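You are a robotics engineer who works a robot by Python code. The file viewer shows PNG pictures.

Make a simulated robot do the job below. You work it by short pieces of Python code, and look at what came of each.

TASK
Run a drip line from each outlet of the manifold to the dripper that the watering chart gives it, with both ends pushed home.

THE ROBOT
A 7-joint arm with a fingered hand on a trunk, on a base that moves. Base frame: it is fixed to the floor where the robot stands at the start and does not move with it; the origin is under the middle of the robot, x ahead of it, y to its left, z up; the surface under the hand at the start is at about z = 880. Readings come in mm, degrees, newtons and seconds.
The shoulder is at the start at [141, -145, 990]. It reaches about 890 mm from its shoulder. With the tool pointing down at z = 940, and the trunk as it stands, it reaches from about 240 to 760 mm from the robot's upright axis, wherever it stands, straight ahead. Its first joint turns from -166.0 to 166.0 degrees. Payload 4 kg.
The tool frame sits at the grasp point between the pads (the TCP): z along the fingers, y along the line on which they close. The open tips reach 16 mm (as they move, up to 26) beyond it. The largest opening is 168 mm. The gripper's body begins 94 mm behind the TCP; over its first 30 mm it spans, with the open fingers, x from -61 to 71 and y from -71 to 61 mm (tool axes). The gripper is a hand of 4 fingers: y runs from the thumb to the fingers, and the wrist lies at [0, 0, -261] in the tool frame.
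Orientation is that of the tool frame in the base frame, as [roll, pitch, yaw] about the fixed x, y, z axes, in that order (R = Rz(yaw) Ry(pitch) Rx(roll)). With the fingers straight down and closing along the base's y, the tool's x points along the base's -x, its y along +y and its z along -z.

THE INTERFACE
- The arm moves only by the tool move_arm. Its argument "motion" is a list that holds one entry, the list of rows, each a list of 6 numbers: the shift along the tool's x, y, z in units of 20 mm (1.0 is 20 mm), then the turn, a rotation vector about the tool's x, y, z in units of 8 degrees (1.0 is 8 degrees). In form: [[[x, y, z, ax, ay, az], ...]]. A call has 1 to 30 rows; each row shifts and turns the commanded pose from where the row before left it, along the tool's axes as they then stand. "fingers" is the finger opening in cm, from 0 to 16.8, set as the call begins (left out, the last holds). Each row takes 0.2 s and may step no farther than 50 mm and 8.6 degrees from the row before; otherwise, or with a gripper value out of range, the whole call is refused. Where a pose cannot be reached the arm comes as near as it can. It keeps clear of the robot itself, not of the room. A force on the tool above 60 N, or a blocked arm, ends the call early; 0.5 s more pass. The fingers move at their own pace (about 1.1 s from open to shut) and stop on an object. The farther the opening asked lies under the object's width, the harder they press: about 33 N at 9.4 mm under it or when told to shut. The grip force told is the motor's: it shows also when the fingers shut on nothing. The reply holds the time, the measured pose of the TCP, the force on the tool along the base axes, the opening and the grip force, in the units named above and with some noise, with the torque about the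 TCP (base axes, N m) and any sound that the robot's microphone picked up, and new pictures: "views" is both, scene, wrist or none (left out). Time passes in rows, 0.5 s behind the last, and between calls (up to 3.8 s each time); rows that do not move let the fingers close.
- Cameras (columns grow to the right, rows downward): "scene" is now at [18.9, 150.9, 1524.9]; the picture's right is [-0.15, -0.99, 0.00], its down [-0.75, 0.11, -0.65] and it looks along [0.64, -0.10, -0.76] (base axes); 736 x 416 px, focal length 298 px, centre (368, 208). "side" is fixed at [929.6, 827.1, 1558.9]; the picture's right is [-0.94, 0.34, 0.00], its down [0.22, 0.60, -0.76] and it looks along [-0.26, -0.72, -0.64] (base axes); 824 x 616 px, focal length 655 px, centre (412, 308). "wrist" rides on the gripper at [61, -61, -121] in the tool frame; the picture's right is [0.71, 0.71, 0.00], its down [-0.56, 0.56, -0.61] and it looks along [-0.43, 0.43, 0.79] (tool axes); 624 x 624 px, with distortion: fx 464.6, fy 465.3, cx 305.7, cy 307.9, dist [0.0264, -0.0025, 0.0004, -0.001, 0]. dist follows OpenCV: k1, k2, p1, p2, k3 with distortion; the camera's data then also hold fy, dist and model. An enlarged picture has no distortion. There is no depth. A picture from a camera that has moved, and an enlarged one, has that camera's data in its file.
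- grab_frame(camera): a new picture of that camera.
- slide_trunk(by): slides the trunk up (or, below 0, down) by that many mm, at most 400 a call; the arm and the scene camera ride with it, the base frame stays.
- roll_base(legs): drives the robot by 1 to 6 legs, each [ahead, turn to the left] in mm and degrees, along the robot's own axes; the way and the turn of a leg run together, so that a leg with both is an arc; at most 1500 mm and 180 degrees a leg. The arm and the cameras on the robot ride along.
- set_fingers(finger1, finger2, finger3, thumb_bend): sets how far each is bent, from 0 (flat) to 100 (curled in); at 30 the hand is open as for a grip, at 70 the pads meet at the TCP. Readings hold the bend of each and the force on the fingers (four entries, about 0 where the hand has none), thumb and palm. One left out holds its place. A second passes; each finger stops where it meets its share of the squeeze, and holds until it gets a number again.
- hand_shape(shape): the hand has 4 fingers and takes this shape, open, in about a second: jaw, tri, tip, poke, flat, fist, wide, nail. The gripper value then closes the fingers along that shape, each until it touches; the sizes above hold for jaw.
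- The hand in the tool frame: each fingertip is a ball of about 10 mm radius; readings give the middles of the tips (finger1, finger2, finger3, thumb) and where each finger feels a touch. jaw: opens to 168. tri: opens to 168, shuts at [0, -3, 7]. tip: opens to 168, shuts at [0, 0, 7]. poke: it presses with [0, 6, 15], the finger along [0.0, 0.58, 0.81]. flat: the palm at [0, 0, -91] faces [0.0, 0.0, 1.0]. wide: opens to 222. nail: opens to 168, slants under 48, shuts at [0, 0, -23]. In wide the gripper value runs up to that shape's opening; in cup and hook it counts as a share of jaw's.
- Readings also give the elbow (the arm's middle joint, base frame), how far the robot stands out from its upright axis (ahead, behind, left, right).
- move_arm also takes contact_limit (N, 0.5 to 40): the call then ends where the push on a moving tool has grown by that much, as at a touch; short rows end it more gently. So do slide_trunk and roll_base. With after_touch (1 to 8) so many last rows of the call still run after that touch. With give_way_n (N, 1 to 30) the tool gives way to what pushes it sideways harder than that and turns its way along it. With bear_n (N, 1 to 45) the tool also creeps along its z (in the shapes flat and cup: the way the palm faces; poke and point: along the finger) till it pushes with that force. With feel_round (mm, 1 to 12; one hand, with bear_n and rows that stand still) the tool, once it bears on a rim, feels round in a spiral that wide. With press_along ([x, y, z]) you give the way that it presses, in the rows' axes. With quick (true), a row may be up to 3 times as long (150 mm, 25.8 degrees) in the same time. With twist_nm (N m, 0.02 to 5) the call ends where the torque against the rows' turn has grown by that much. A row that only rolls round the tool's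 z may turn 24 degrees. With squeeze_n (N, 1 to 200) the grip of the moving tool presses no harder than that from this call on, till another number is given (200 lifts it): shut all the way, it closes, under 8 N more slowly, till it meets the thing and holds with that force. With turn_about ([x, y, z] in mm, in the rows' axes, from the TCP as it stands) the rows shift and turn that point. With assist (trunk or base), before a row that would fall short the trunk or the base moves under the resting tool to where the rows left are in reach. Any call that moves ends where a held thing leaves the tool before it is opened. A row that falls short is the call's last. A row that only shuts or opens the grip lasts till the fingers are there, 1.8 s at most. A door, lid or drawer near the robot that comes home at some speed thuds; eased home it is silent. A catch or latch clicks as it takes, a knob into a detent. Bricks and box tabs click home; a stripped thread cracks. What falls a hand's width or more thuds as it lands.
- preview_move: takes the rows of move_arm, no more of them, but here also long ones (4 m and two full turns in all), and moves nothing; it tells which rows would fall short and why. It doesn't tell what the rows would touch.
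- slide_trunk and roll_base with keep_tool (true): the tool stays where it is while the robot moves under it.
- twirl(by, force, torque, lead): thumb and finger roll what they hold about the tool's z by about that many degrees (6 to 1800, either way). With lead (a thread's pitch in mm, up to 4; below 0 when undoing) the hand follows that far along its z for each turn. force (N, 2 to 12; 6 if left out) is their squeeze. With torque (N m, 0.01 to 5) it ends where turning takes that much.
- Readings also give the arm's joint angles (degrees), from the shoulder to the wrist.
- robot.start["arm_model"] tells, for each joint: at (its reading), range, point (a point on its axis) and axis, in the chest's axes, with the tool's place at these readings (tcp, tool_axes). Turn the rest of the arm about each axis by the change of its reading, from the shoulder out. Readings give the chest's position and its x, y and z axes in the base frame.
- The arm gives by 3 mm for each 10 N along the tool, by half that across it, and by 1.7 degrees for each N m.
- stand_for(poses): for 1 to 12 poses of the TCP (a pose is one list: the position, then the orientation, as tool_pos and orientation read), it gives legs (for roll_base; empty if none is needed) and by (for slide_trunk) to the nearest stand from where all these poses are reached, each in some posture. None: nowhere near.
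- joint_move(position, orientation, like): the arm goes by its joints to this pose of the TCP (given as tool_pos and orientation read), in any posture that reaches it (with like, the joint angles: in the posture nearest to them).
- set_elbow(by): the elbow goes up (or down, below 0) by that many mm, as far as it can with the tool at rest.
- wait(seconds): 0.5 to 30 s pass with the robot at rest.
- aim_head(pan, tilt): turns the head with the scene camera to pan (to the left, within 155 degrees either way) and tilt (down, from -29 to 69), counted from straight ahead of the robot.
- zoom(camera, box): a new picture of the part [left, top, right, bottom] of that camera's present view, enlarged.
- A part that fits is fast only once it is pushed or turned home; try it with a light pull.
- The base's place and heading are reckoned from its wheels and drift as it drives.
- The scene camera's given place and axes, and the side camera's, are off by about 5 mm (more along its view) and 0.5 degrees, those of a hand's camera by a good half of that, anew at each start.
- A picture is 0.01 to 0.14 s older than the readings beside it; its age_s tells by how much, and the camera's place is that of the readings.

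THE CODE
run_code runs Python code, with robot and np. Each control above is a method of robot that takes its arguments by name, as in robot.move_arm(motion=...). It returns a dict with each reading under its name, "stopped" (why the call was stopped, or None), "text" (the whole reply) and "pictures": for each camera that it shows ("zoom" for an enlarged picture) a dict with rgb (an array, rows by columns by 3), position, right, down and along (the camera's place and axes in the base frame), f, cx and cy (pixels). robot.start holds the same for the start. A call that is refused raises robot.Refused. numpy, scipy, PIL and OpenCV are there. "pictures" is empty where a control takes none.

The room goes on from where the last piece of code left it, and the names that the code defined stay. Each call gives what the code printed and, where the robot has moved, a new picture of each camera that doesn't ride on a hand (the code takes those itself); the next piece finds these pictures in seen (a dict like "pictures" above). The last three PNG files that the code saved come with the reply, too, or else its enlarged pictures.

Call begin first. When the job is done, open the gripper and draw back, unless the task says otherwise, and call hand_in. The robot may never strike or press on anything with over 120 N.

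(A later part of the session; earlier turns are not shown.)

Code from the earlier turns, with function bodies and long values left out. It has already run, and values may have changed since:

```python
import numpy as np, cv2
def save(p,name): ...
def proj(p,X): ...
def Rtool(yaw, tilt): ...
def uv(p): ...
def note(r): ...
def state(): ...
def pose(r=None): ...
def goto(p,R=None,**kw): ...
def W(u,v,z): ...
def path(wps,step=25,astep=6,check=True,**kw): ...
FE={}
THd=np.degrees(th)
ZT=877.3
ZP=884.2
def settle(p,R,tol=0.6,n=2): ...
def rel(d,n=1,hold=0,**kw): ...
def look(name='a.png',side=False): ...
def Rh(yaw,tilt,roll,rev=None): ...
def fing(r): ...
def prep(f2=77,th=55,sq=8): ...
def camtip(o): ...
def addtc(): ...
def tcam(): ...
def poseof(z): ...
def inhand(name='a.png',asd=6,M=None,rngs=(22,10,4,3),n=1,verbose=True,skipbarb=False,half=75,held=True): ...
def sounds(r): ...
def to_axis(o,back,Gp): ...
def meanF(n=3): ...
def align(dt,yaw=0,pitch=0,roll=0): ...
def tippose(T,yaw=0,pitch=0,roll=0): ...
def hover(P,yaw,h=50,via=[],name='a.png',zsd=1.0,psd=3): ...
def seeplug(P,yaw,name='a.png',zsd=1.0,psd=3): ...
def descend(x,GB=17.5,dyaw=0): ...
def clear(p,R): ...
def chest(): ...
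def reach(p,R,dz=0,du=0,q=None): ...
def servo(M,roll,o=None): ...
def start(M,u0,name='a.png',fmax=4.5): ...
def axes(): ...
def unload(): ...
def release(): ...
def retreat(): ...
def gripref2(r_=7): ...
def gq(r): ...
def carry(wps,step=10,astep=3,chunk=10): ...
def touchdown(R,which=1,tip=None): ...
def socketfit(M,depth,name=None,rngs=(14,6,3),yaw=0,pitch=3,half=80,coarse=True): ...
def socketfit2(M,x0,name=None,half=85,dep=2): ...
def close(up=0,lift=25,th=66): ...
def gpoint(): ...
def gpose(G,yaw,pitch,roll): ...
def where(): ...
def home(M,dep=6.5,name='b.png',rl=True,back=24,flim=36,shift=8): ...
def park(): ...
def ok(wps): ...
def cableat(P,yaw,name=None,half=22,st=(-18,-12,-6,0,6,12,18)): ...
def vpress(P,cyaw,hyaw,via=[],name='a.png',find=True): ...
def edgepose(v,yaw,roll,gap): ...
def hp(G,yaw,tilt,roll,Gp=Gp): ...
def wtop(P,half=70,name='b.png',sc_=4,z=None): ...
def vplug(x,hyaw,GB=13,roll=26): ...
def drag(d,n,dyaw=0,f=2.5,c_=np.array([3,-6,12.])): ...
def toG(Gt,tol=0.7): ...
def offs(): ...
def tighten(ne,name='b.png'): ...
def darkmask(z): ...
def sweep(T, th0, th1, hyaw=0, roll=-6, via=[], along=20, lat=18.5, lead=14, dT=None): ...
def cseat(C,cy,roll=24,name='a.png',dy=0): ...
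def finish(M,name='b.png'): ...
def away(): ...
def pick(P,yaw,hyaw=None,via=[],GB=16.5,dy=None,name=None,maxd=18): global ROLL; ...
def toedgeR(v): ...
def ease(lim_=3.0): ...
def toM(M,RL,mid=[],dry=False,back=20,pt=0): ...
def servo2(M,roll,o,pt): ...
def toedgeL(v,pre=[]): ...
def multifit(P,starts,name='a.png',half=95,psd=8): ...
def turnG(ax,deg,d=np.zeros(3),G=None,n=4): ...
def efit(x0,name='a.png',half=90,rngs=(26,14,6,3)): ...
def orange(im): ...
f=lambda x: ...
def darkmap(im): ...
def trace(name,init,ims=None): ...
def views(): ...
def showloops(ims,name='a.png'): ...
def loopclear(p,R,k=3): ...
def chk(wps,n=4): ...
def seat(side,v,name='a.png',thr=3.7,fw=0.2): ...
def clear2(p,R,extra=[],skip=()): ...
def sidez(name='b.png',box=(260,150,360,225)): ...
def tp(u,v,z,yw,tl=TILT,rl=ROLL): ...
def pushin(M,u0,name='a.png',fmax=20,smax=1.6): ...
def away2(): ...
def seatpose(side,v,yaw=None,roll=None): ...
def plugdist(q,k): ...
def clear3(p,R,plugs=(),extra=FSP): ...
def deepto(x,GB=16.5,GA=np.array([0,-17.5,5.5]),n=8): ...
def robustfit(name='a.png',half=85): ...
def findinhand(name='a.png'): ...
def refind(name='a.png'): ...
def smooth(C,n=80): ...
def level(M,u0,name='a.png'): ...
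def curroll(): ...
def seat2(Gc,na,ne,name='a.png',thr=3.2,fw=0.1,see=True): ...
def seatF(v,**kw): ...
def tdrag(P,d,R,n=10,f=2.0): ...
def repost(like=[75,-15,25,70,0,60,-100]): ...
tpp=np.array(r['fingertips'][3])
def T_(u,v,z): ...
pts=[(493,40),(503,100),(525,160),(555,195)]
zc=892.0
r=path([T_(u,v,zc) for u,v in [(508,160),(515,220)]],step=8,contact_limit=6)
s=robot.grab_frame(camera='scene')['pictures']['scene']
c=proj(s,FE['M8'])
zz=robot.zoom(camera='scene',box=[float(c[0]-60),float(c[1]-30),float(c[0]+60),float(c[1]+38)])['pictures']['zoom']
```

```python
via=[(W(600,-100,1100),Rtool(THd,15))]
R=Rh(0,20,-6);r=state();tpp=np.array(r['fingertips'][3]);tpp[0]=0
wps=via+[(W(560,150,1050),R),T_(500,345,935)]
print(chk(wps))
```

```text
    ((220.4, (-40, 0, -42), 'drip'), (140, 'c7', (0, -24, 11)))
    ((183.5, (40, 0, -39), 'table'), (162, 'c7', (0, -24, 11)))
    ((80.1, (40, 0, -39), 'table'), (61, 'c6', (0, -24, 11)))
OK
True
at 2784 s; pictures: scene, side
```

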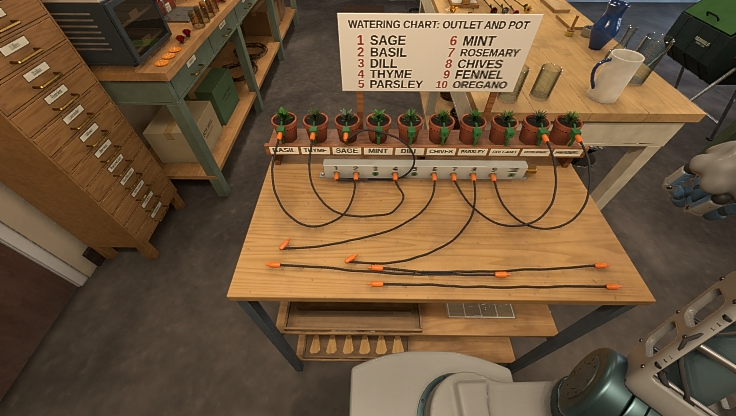

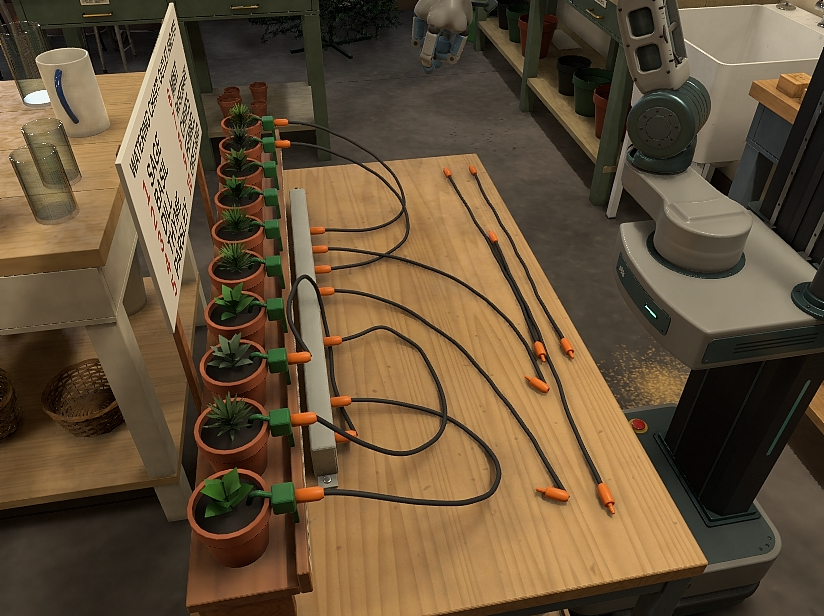

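```python
path(wps);state()
wtop(W(505,375,ZT),70,'b.png',4,z=ZP)
try:
    x=seeplug(W(500,375,ZP),-50,'a.png');print(uv(x[:3]),x[3:])
except Exception as e: print(e)
```

```text
plug [501.2 367.3 884.6] [-55.1   0.7] q 0.9 190 190 j [44.3, -115.4, 15.1, 113.4, 20.8, 37.2, -34.7]
[501.2 367.3 884.6] [-55.1   0.7]
at 2792 s; pictures: scene, side, b.png, a.png
```

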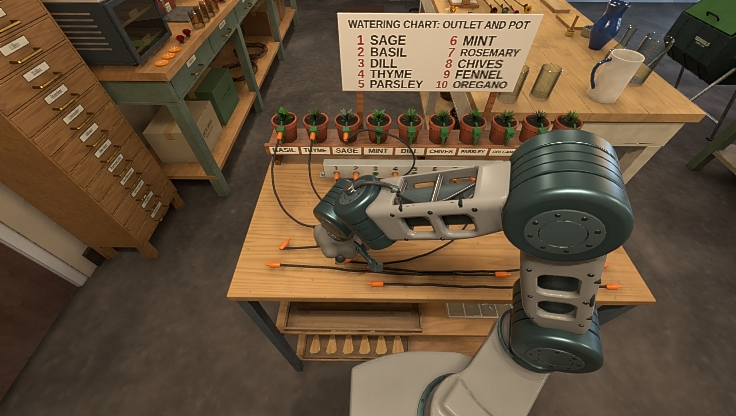

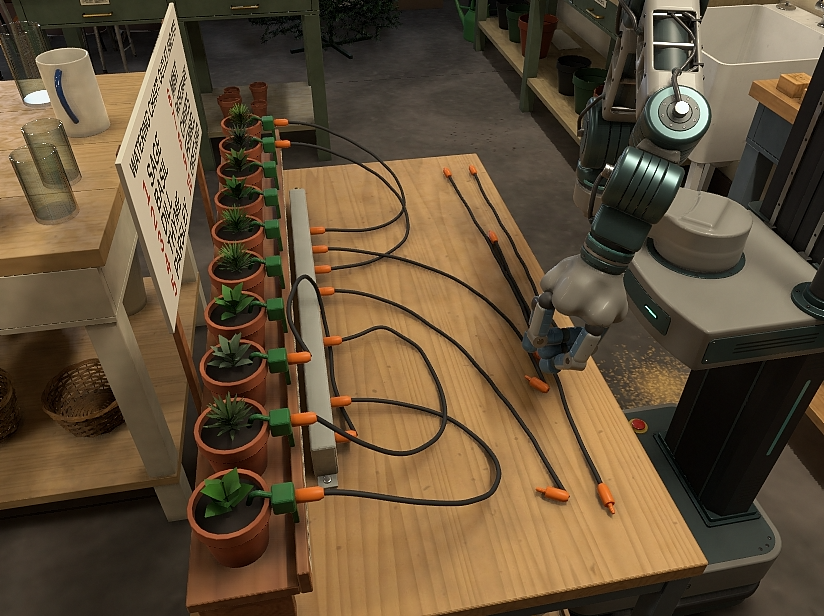

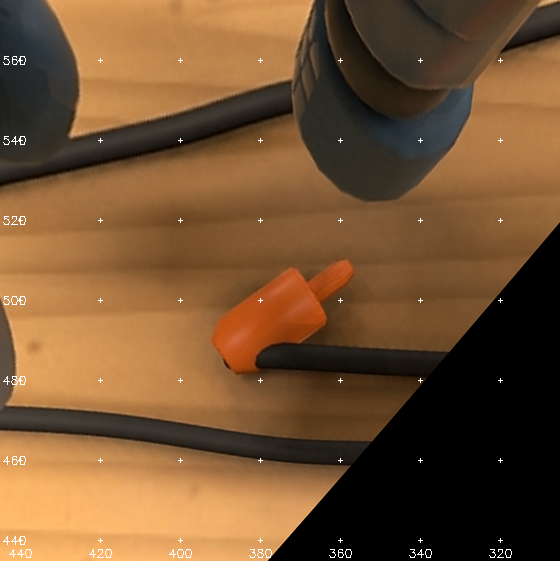

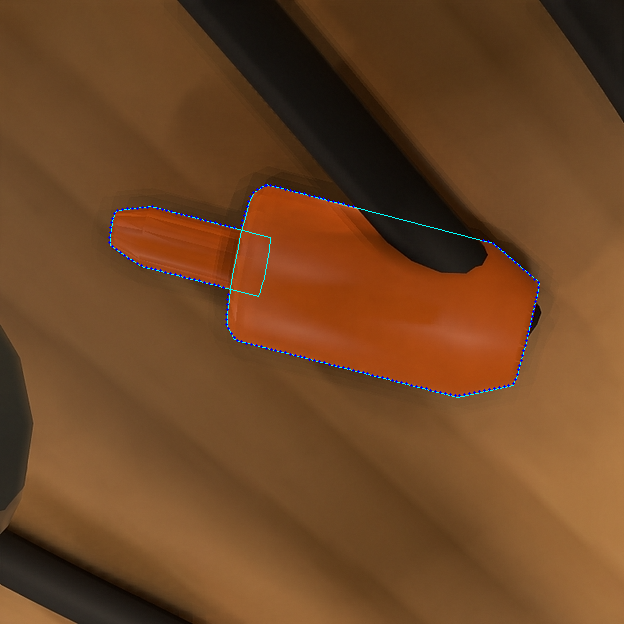

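```python
goto(*T_(502,342,900));state();settle(*T_(502,342,900),tol=1.2,n=1)
r=rel([0,0,-14],12,contact_limit=2);r=rel([0,0,1.5],1,hold=1)
zc=uv(pose()[0]+pose()[1]@tpp)[2];print('zc',zc,r['finger forces'])
T=np.array([486,389.])
def Cc(th,al,la): 
    a=np.radians(th);return T+al*np.array([np.cos(a),np.sin(a)])+la*np.array([np.sin(a),-np.cos(a)])
pp=[(499,351)]+[tuple(Cc(t,33,12)) for t in (-45,-33,-20,-8)]
print(pp)
r=path([T_(u,v,zc) for u,v in pp],step=5,contact_limit=6)
print(uv(pose()[0]+pose()[1]@tpp),r['finger forces'],uv(np.array(r['contact_force'])))
wtop(W(505,385,ZT),60,'b.png',5,z=ZP)
```

```text
STOP stopped in row 10: the force on the tool changed by as much as was asked; the commanded po
zc 892.6535909633106 [0.0, 0.0, 0.0, 0.0, 0.0, 0.0]
[(499, 351), (np.float64(500.8492424049175), np.float64(357.18019484660533)), (np.float64(507.14046032201867), np.float64(360.96286502915905)), (np.float64(512.9056147660269), np.float64(366.437023820822)), (np.float64(517.008769056951), np.float64(372.524070843419))]
[517.2 374.1 892.7] [0.0, 0.1, 0.0, 0.1, 0.0, 0.1] [0.5 0.9 0.8]
at 2799 s; pictures: scene, side, b.png
```

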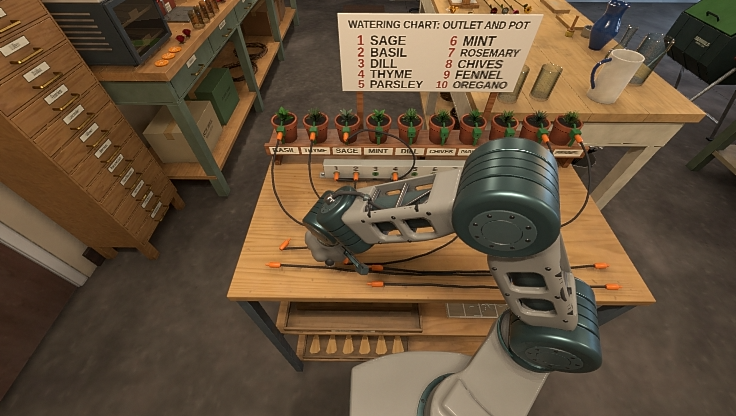

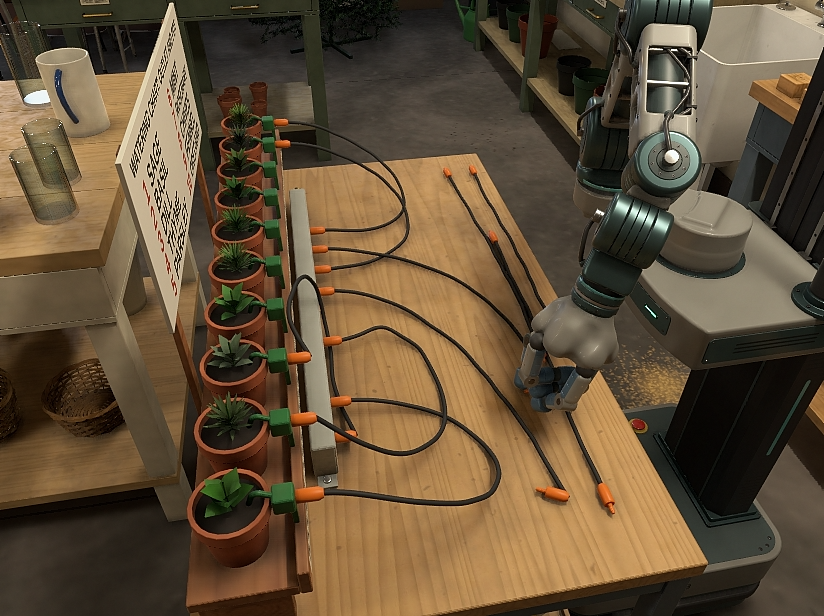

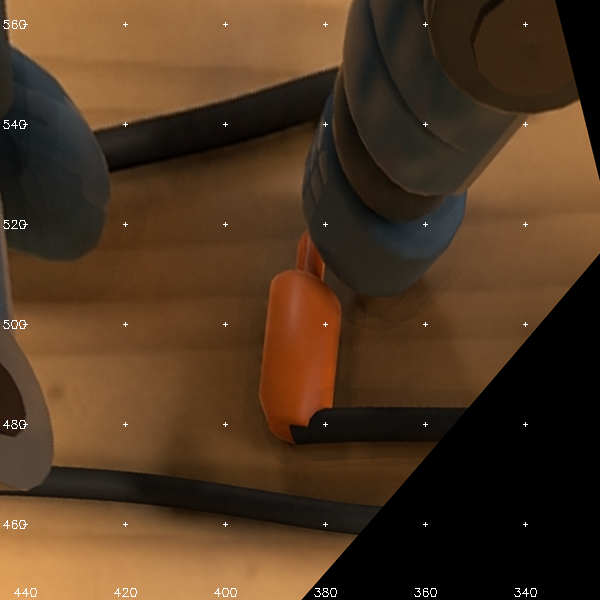

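```python
T=np.array([479,386.])
pp=[tuple(Cc(t,32,12.5)) for t in (5,15,25,35)]
r=path([T_(u,v,zc) for u,v in pp],step=5,contact_limit=6)
rel(W(1.5,-2,0),1);rel([0,0,38],3);state()
wtop(W(500,390,ZT),70,'b.png',4,z=ZP)
x=seeplug(W(492,395,ZP),35,'a.png');print(uv(x[:3]),x[3:])
```

```text
plug [500.4 398.8 885.4] [26.9  0.3] q 1.0 167 168 j [39.2, -111.7, 22.2, 103.7, 22.0, 40.0, -34.8]
[500.4 398.8 885.4] [26.9  0.3]
at 2803 s; pictures: scene, side, b.png, a.png
```

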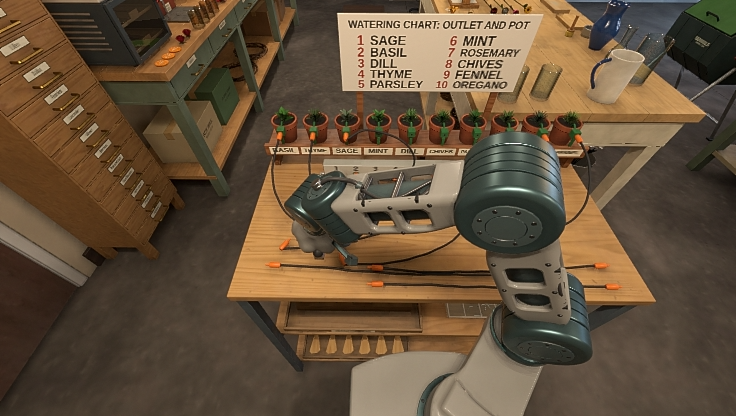

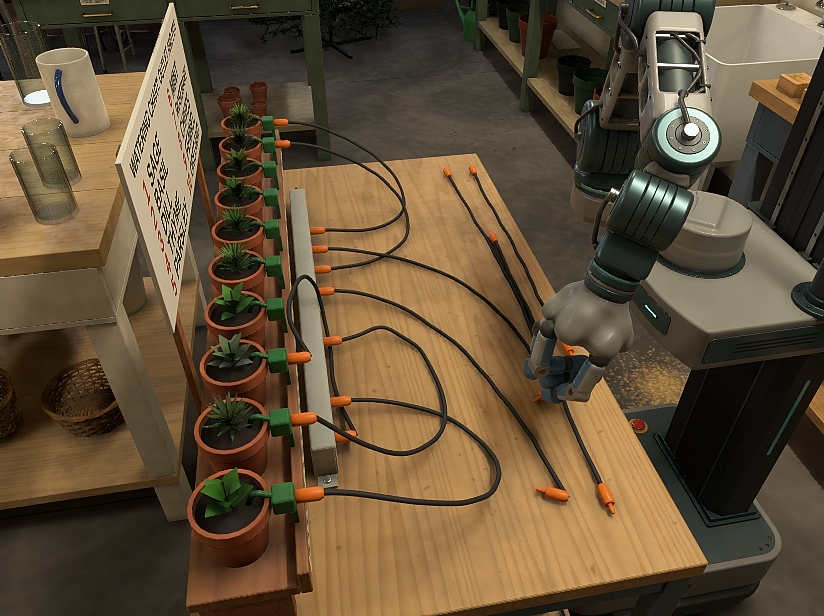

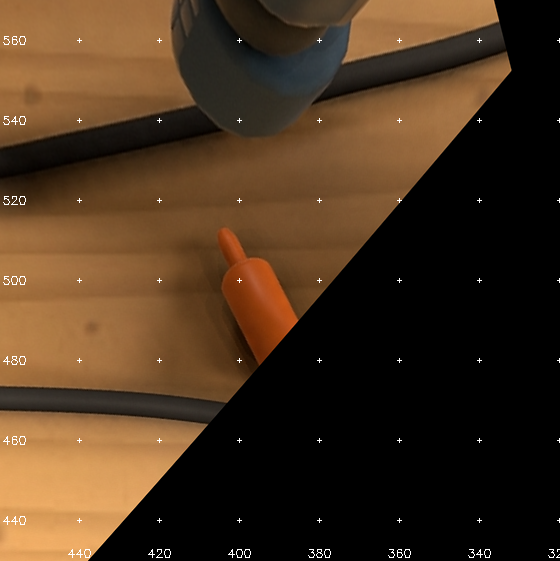

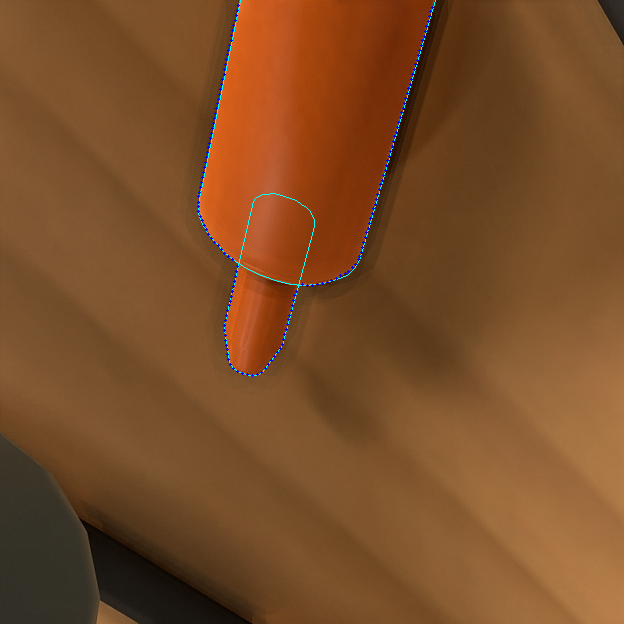

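```python
goto(*T_(491,432,925));goto(*T_(491,432,900));state();settle(*T_(491,432,900),tol=1.5,n=1)
r=rel([0,0,-14],12,contact_limit=2);r=rel([0,0,1.0],1,hold=1)
zc=uv(pose()[0]+pose()[1]@tpp)[2];print('zc',zc,r['finger forces'])
r=path([T_(456,426,zc)],step=5,contact_limit=5)
rel(W(4,0,2),1);rel([0,0,38],3);state()
goto(*T_(475,385,935));state()
wtop(W(480,410,ZT),70,'b.png',4,z=ZP-2);sidez('c.png',(470,320,650,500))
```

```text
STOP stopped in row 10: the force on the tool changed by as much as was asked; the commanded po
zc 891.3652802800402 [0.1, 0.0, 0.0, 0.0, 0.0, 0.0]
at 2814 s; pictures: scene, side, b.png, c.png
```

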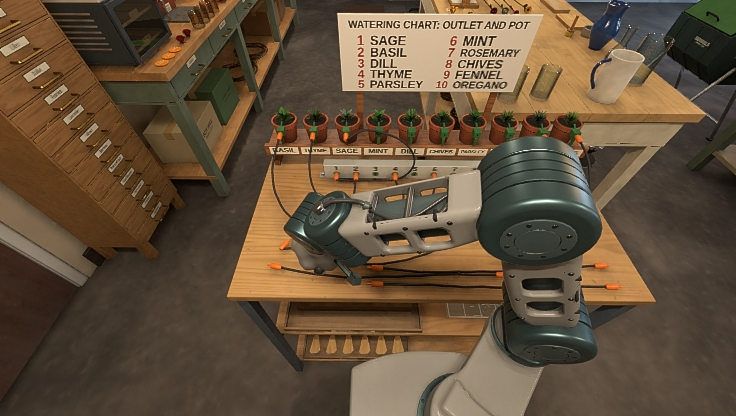

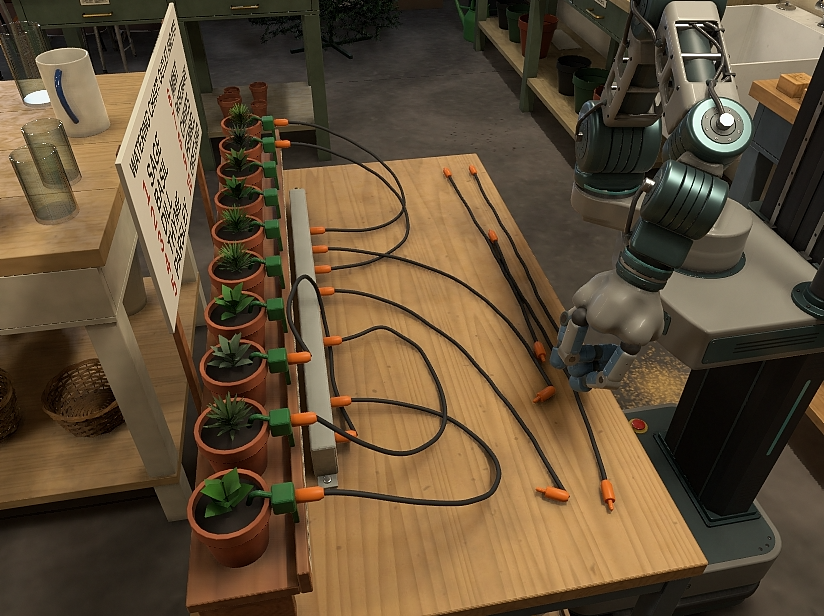

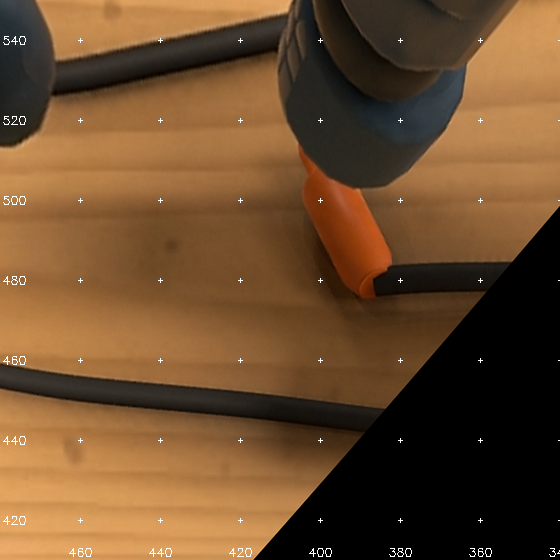

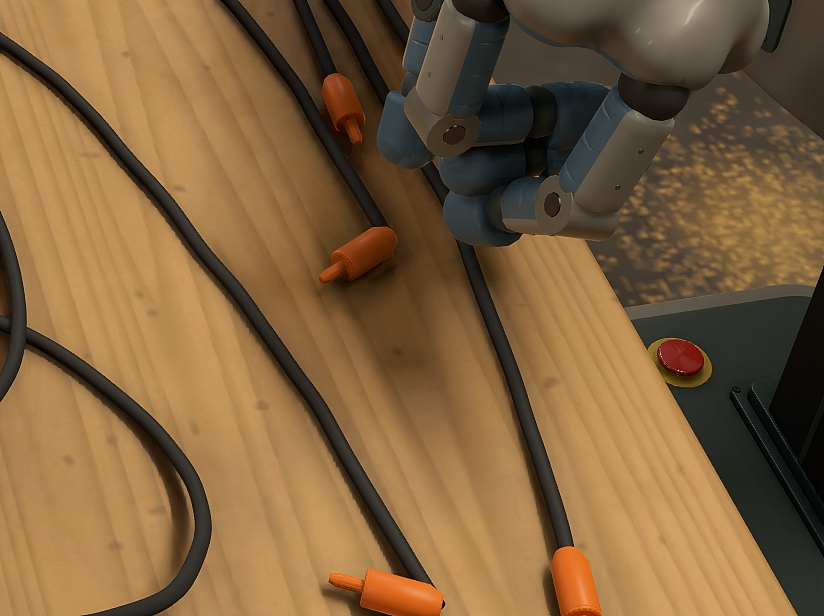

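```python
rel([0,0,20],2);prep(78,56,8)
o=pick(W(490,393.5,ZP),27,25,via=[],name='a.png',GB=16.8)
sidez('c.png',(470,320,650,500))
```

```text
plug [501.6 397.7 885. ] [26.9  0.4] q 0.97 148 148 j [19.9, -113.5, 27.9, 107.5, 51.1, 51.1, -55.3]
dy -2 (278.4, (-40, 0, -42), 'manifold') OK
STOP stopped in row 12: the force on the tool changed by as much as was asked; the commanded po
err [ 0.4 -2.2  4.4] [0.0, 0.0, 0.1, 0.0, 0.0, 0.1]
b 78.0 56.0 tips [-5.5, -5.1] [-38.3, 6.9] ff 0.0 0.0 touch [None, None] None F [-0.8  0.7  0.3]
b 78.0 63.0 tips [-5.5, -5.1] [-29.1, 9.8] ff 1.3 7.5 touch [[0.1, -5.1, -5.0], [5.3, -30.6, 20.0]] 36.1 F [ 1.3 -1.9  6.6]
b 78.0 64.0 tips [-3.5, -5.9] [-28.1, 9.7] ff 3.0 2.5 touch [[-0.6, -5.9, -1.5], [-0.3, -19.6, 6.5]] 15.9 F [ 0.1  0.1 -0.9]
gq [-2.4  4.4]
Traceback (most recent call last):
  File "code289", line 2, in <module>
    o=pick(W(490,393.5,ZP),27,25,via=[],name='a.png',GB=16.8)
  File "code163", line 12, in pick
    descend(x,GB=GB,dyaw=dy);close(lift=0);rel(W(-4 if uv(G)[0]>640 and x[3]<0 else 0,0,20),4)
                             ~~~~~^^^^^^^^
  File "code104", line 11, in close
    if not tdist(r) or r['finger forces'][4]<3: raise RuntimeError('no grip')
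                                                ^^^^^^^^^^^^^^^^^^^^^^^^^^^^^
RuntimeError: no grip
at 2830 s; pictures: scene, side, a.png
```

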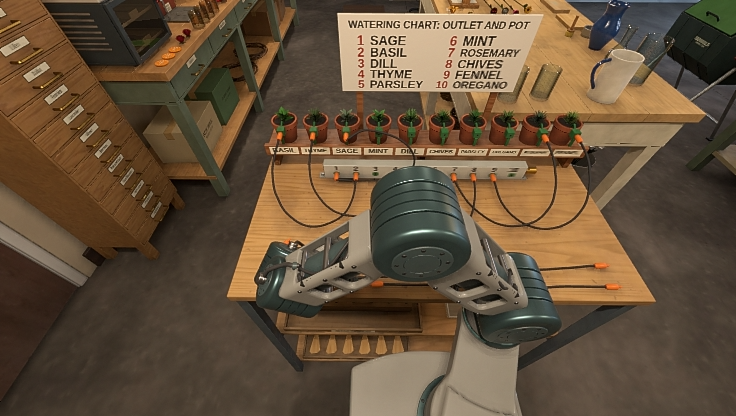

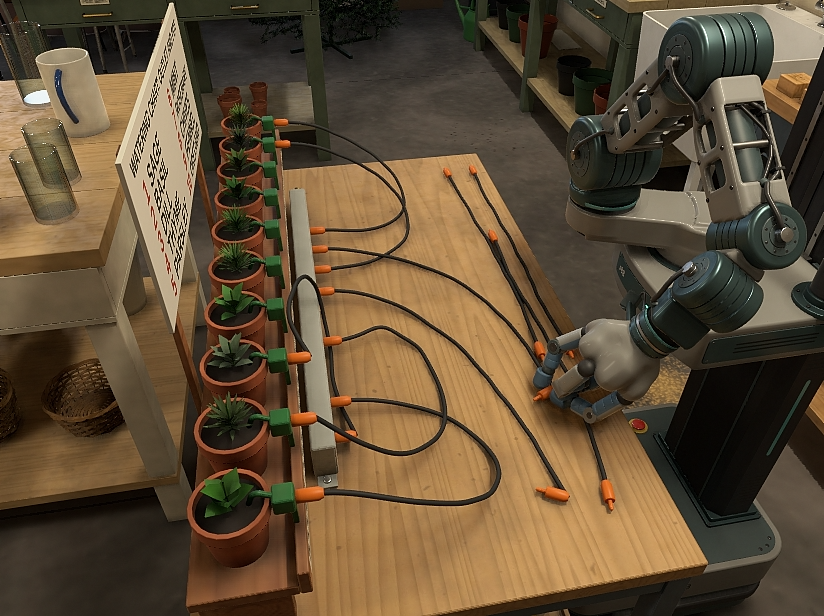

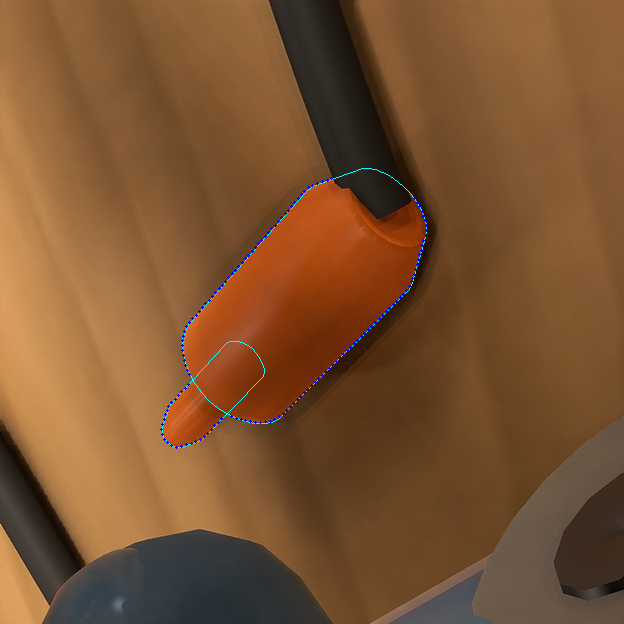

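```python
r=note(robot.set_fingers(thumb_bend=66));fing(r);r=state();fing(r);print(gq(r))
if r['finger forces'][4]>4:
    r=rel([0,0,20],4);fing(r);o=findinhand('a.png');where();print('offs',offs())
```

```text
b 77.0 65.0 tips [-2.4, -4.6] [-25.5, 9.1] ff 6.9 6.9 touch [[-1.6, -5.5, 3.7], [-0.6, -19.0, 7.0]] 13.9 F [-0.1  0.5  0.1]
b 77.0 65.0 tips [-2.4, -4.6] [-25.5, 9.1] ff 6.9 7.0 touch [[-1.2, -5.6, 3.7], [0.1, -18.8, 7.3]] 13.7 F [-0.3 -1.1 -0.1]
[-3.2  8.3]
b 77.0 65.0 tips [-2.4, -4.6] [-25.5, 9.1] ff 7.0 6.9 touch [[-0.6, -6.1, 3.6], [0.2, -18.6, 6.9]] 13.0 F [-0.3 -0.1  0.6]
fit 61 62 tries 19 yaw,pitch [22.2  2.1] G [  0.  -11.5  10.1] GB 15.5 offs 8.0 d [-0.93, 0.11, 0.34]
  f2 [477.8 406.4 913.3] th [490.3 382.8 911.4] G [487.5 394.8 904.8] [  0.  -11.5  10.1]
offs 8.0
at 2833 s; pictures: scene, side, a.png
```

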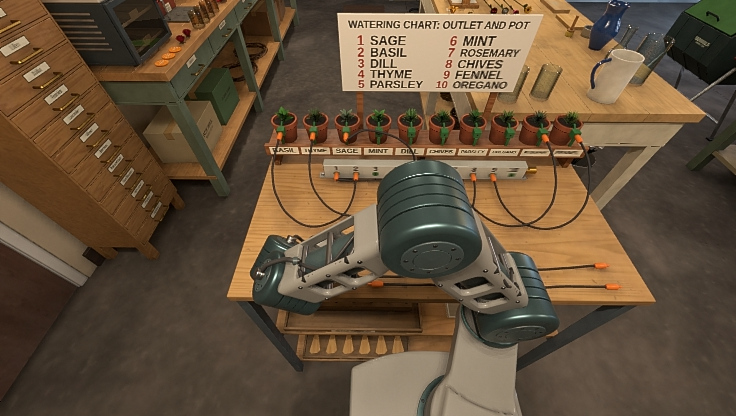

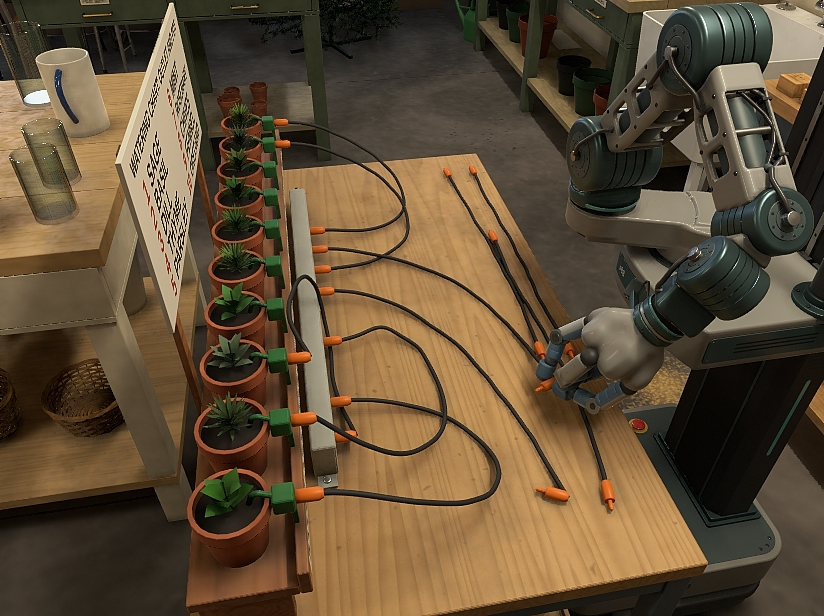

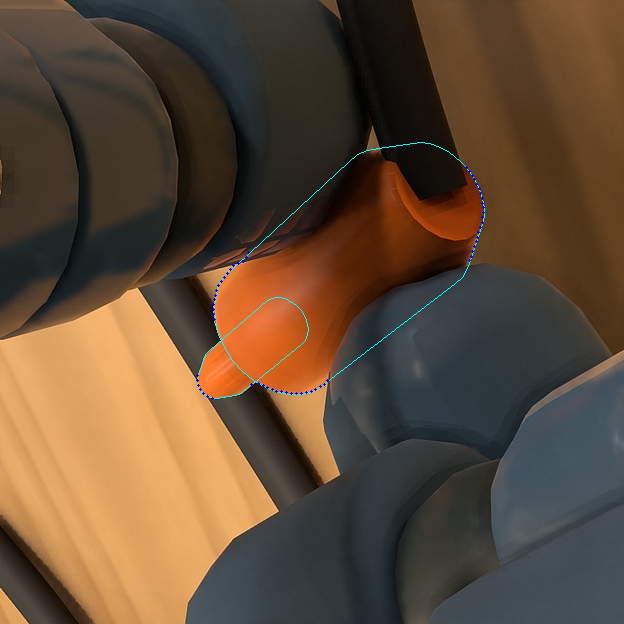

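```python
for v in (118,90,60):
  for rl in (26,15):
    wps=[gpose(W(520,370,945),35,0,26),gpose(W(640,230,955),65,0,rl),gpose(W(725,v+25,955),68,0,33),gpose(W(783,v,952),76,0,45)]
    print(v,rl);chk(wps)
```

```text
118 26
    ((40.9, (0, 46, -38), 'table'), (50, 'c6', (0, -24, 11)))
    ((72.0, (0, 46, -38), 'table'), (60, 'c6', (0, -24, 11)))
    ((70.5, (0, 46, -38), 'table'), (50, 'c6', (0, -24, 11)))
    ((37.3, (-16, 0, -25), 'manifold'), (34, 'c6', (0, 46, -38)))
OK
118 15
    ((40.9, (0, 46, -38), 'table'), (50, 'c6', (0, -24, 11)))
    ((75.5, (0, 46, -38), 'table'), (59, 'c6', (0, -24, 11)))
    ((70.5, (0, 46, -38), 'table'), (50, 'c6', (0, -24, 11)))
    ((37.3, (-16, 0, -25), 'manifold'), (34, 'c6', (0, 46, -38)))
OK
90 26
    ((40.9, (0, 46, -38), 'table'), (50, 'c6', (0, -24, 11)))
    ((72.0, (0, 46, -38), 'table'), (60, 'c6', (0, -24, 11)))
    ((70.5, (0, 46, -38), 'table'), (53, 'c6', (0, -24, 11)))
    ((37.3, (-16, 0, -25), 'manifold'), (40, 'c7', (0, 20, -20)))
OK
90 15
    ((40.9, (0, 46, -38), 'table'), (50, 'c6', (0, -24, 11)))
    ((75.5, (0, 46, -38), 'table'), (59, 'c6', (0, -24, 11)))
    ((70.5, (0, 46, -38), 'table'), (53, 'c6', (0, -24, 11)))
    ((37.3, (-16, 0, -25), 'manifold'), (40, 'c7', (0, 20, -20)))
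OK
60 26
    ((40.9, (0, 46, -38), 'table'), (50, 'c6', (0, -24, 11)))
    ((72.0, (0, 46, -38), 'table'), (60, 'c6', (0, -24, 11)))
    ((70.5, (0, 46, -38), 'table'), (51, 'c7', (0, -24, 11)))
    ((37.3, (-16, 0, -25), 'manifold'), (36, 'c7', (0, 20, -20)))
OK
60 15
    ((40.9, (0, 46, -38), 'table'), (50, 'c6', (0, -24, 11)))
    ((75.5, (0, 46, -38), 'table'), (59, 'c6', (0, -24, 11)))
    ((70.5, (0, 46, -38), 'table'), (51, 'c7', (0, -24, 11)))
    ((37.3, (-16, 0, -25), 'manifold'), (36, 'c7', (0, 20, -20)))
OK
at 2833 s; pictures: scene, side
```

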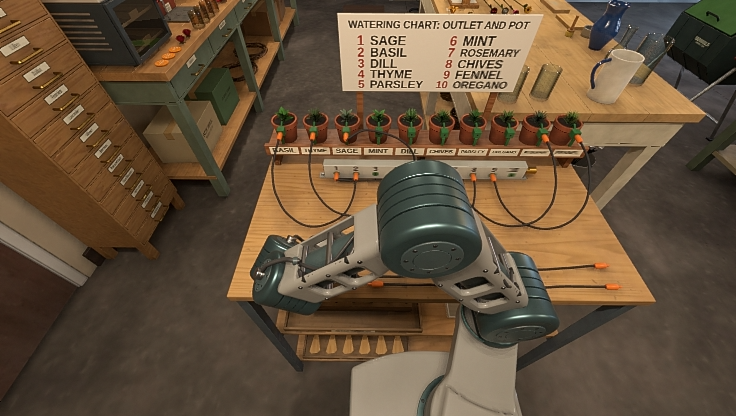

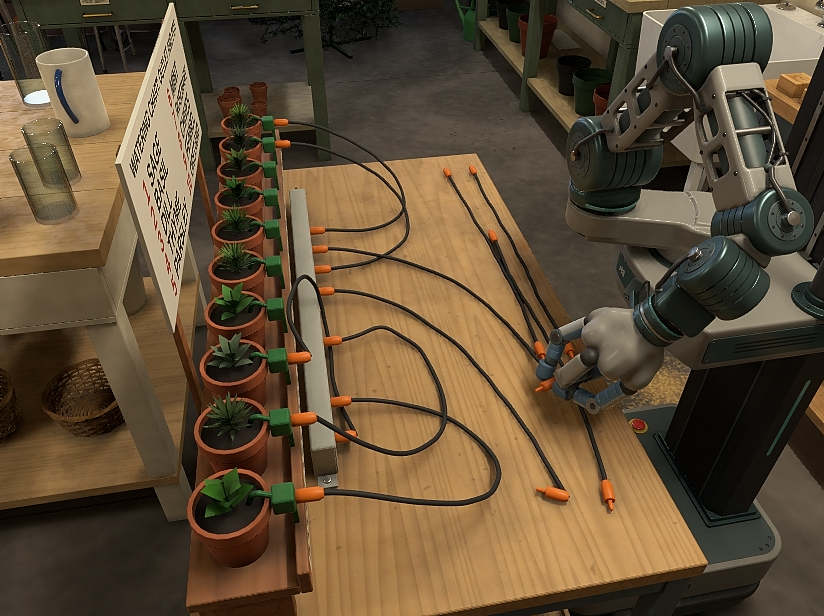

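```python
v=105
carry([gpose(W(520,370,945),35,0,26),gpose(W(640,230,955),62,0,24)])
sidez('c.png',(270,180,600,430))
```

```text
c [565.4 358.1 949. ] ff 7.1 6.9 14.1 [-3.4  8.3] F [ 0.1 -1.1 -0.5]
  c [623.4 289.4 955.5] ff 7.0 6.8 13.0 [-3.4  8.7] F [ 0.4  0.6 -0.4]
  c [652.3 252.6 956.8] ff 6.9 6.7 13.6 [-3.7  8.9] F [-0.5  0.5 -0.1]
at 2839 s; pictures: scene, side, c.png
```

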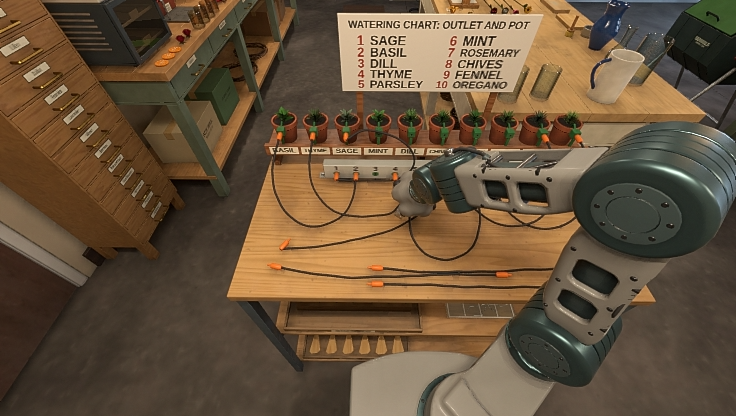

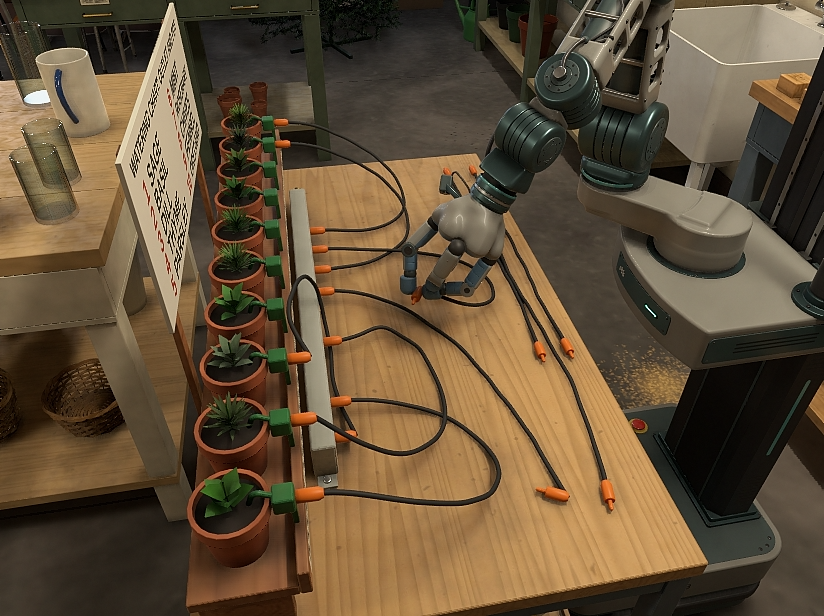

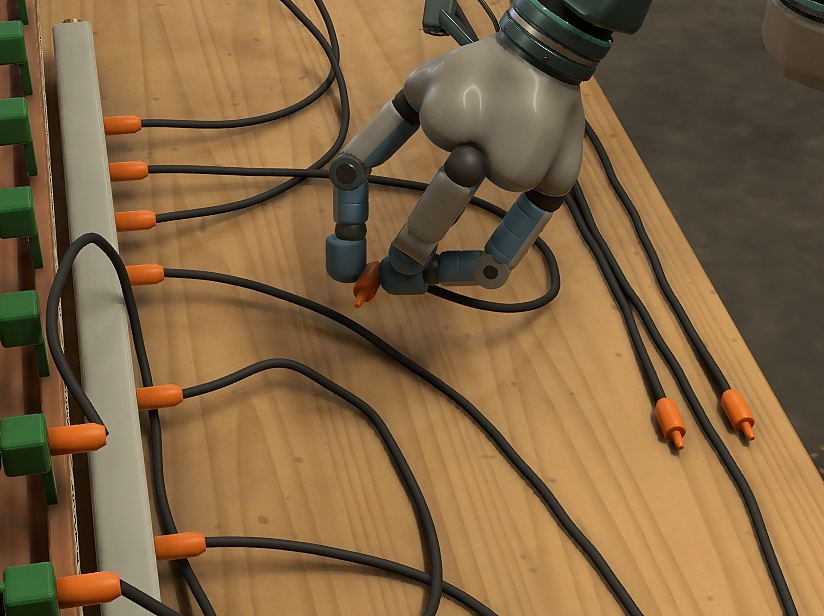

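```python
carry([gpose(W(725,v+25,955),68,0,33),gpose(W(783,v,952),76,0,45)])
sidez('c.png',(240,180,480,360))
ne=seat(1,v,thr=4.2,fw=0.15)
```

```text
c [714.  184.3 955.3] ff 6.9 6.7 13.5 [-2.9  8.8] F [-0.2  0.8 -0.6]
  c [782.4 134.8 952.7] ff 6.9 6.8 11.7 [-4.1  8.6] F [0.6 0.5 0.2]
  c [788.8 132.3 951.9] ff 6.9 6.7 12.7 [-3.4  8.7] F [1.1 1.  0.9]
inhand tip [-26.1  -8.5  19.6] yaw,pitch [76.5  1.2] GB 17.0 G-c [1.4 0.5 3.8] n 93 90
STOP stopped in row 10: the force on the tool changed by as much as was asked; the commanded po
b 77.0 65.0 tips [-2.4, -4.6] [-25.5, 9.1] ff 6.5 7.3 touch [[-0.5, -5.9, 3.7], [0.0, -18.7, 6.7]] 13.2 F [-0.1 -0.6  0.6]
  f2 [767.4 104.  944.8] th [792.9 100.5 952.4] G [784.6 104.4 941.4] [  0.  -11.2  10.6]
fit 94 97 tries 1 yaw,pitch [79.5  7.3] G [  0.  -13.4   7.1] GB 16.0 offs 5.5 d [-0.97, 0.06, 0.22]
    [  0.  -13.4   7.1] 5.5 16.0 94 [79.5  7.3] ff 6.6 5.4 [-2.3 -0.6  5.1]
    [  0.  -13.4   6.7] 5.4 15.9 104 [79.5  7.4] ff 5.3 3.8 [-1.6 -0.3  4.8]
    [  0.  -13.9   5.6] 4.3 16.1 101 [80.3  8.5] ff 6.1 3.6 [-1.4  0.1  4.1]
    [  0.  -14.    5.1] 3.8 16.1 97 [80.3  8.5] ff 7.3 3.3 [-2.8 -0.7  4. ]
at 2859 s; pictures: scene, side, c.png, a.png
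```

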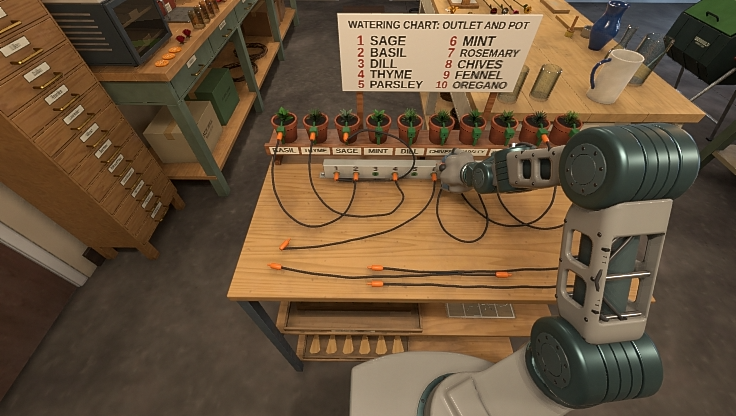

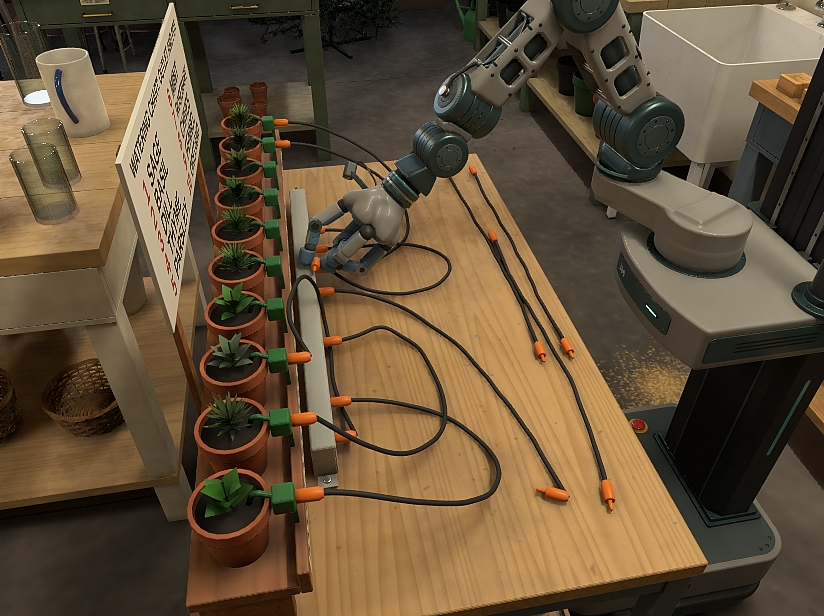

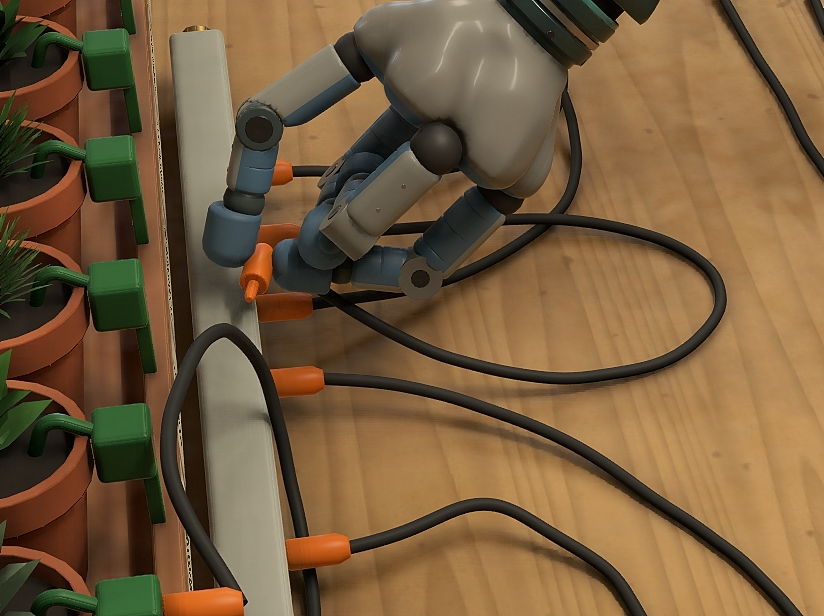

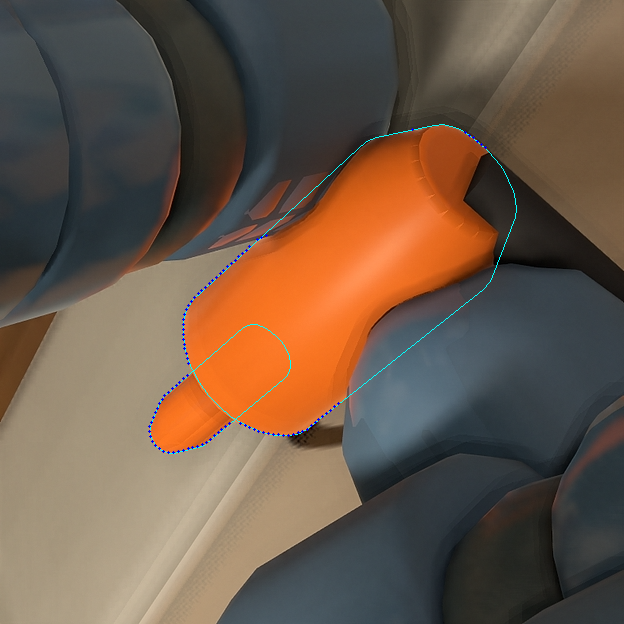

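```python
def extra(ne,tgt=2.6,n=3,st=0.85):
    for i in range(n):
        if offs()<=tgt: break
        r=rel(-st*ne,1,hold=2)
        try: o=inhand(None,verbose=False,rngs=(14,6,3),held=False)
        except RuntimeError: o=dict(nq=0)
        if o['nq']<70: o=refind(None)
        print('   ',gpoint()[0],offs(),round(gpoint()[1],1),o['nq'],o['x'][3:],'ff',r['finger forces'][1],r['finger forces'][4],uv(np.array(r['contact_force'])))
        if np.linalg.norm(r['contact_force'])>9: break
extra(ne);ease();o=tighten(ne)
```

```text
[  0.  -14.4   4.5] 3.1 16.2 104 [80.6  9.1] ff 8.2 3.7 [-3.9 -0.6  5.9]
    [  0.  -14.4   4.5] 3.1 16.2 107 [80.6  9.1] ff 8.2 3.9 [-4.3 -0.9  4.6]
STOP stopped in row 3: the held thing left the tool; the commanded pose is now the measured one
    [  0.  -14.9   4.2] 2.6 16.1 107 [80.9 10.2] ff 7.0 3.5 [-3.4 -0.8  2.8]
eased [-2.4 -0.1  1.5]
b 78.0 64.0 tips [-6.3, -5.2] [-29.1, 10.6] ff 8.7 4.2 touch [[-0.8, -11.5, -1.4], [-0.7, -22.7, 6.0]] 13.4 F [-5.  -0.   2.8]
b 77.0 66.0 tips [-4.9, -4.8] [-26.8, 12.2] ff 7.0 4.0 touch [[-0.6, -9.9, -1.9], [0.2, -22.3, 6.1]] 14.8 F [-5.   0.7  4.2]
b 77.0 66.0 tips [-3.5, -5.4] [-23.6, 11.0] ff 13.0 13.3 touch [[0.0, -8.3, -1.3], [0.5, -19.0, 5.6]] 12.7 F [-1.4  0.1  3.3]
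b 77.0 66.0 tips [-3.3, -3.5] [-23.6, 11.0] ff 13.0 13.1 touch [[0.5, -7.7, -0.9], [-0.2, -18.6, 6.4]] 13.1 F [ 0.7 -0.5  0.6]
b 77.0 66.0 tips [-3.3, -3.5] [-23.6, 11.0] ff 13.2 13.0 touch [[0.6, -8.0, -0.9], [-1.2, -19.4, 7.0]] 14.0 F [-0.3 -0.5  0.5]
fit 90 91 tries 1 yaw,pitch [81.4 11.8] G [  0.  -12.9   6.3] GB 16.1 offs 2.4 d [-0.99, 0.02, 0.14]
  f2 [765.3 106.3 951. ] th [789.5 103.2 956.2] G [779.  105.3 951.6] [  0.  -12.9   6.3]
gq [-4.7  2.6] offs 2.4
at 2872 s; pictures: scene, side, b.png
```

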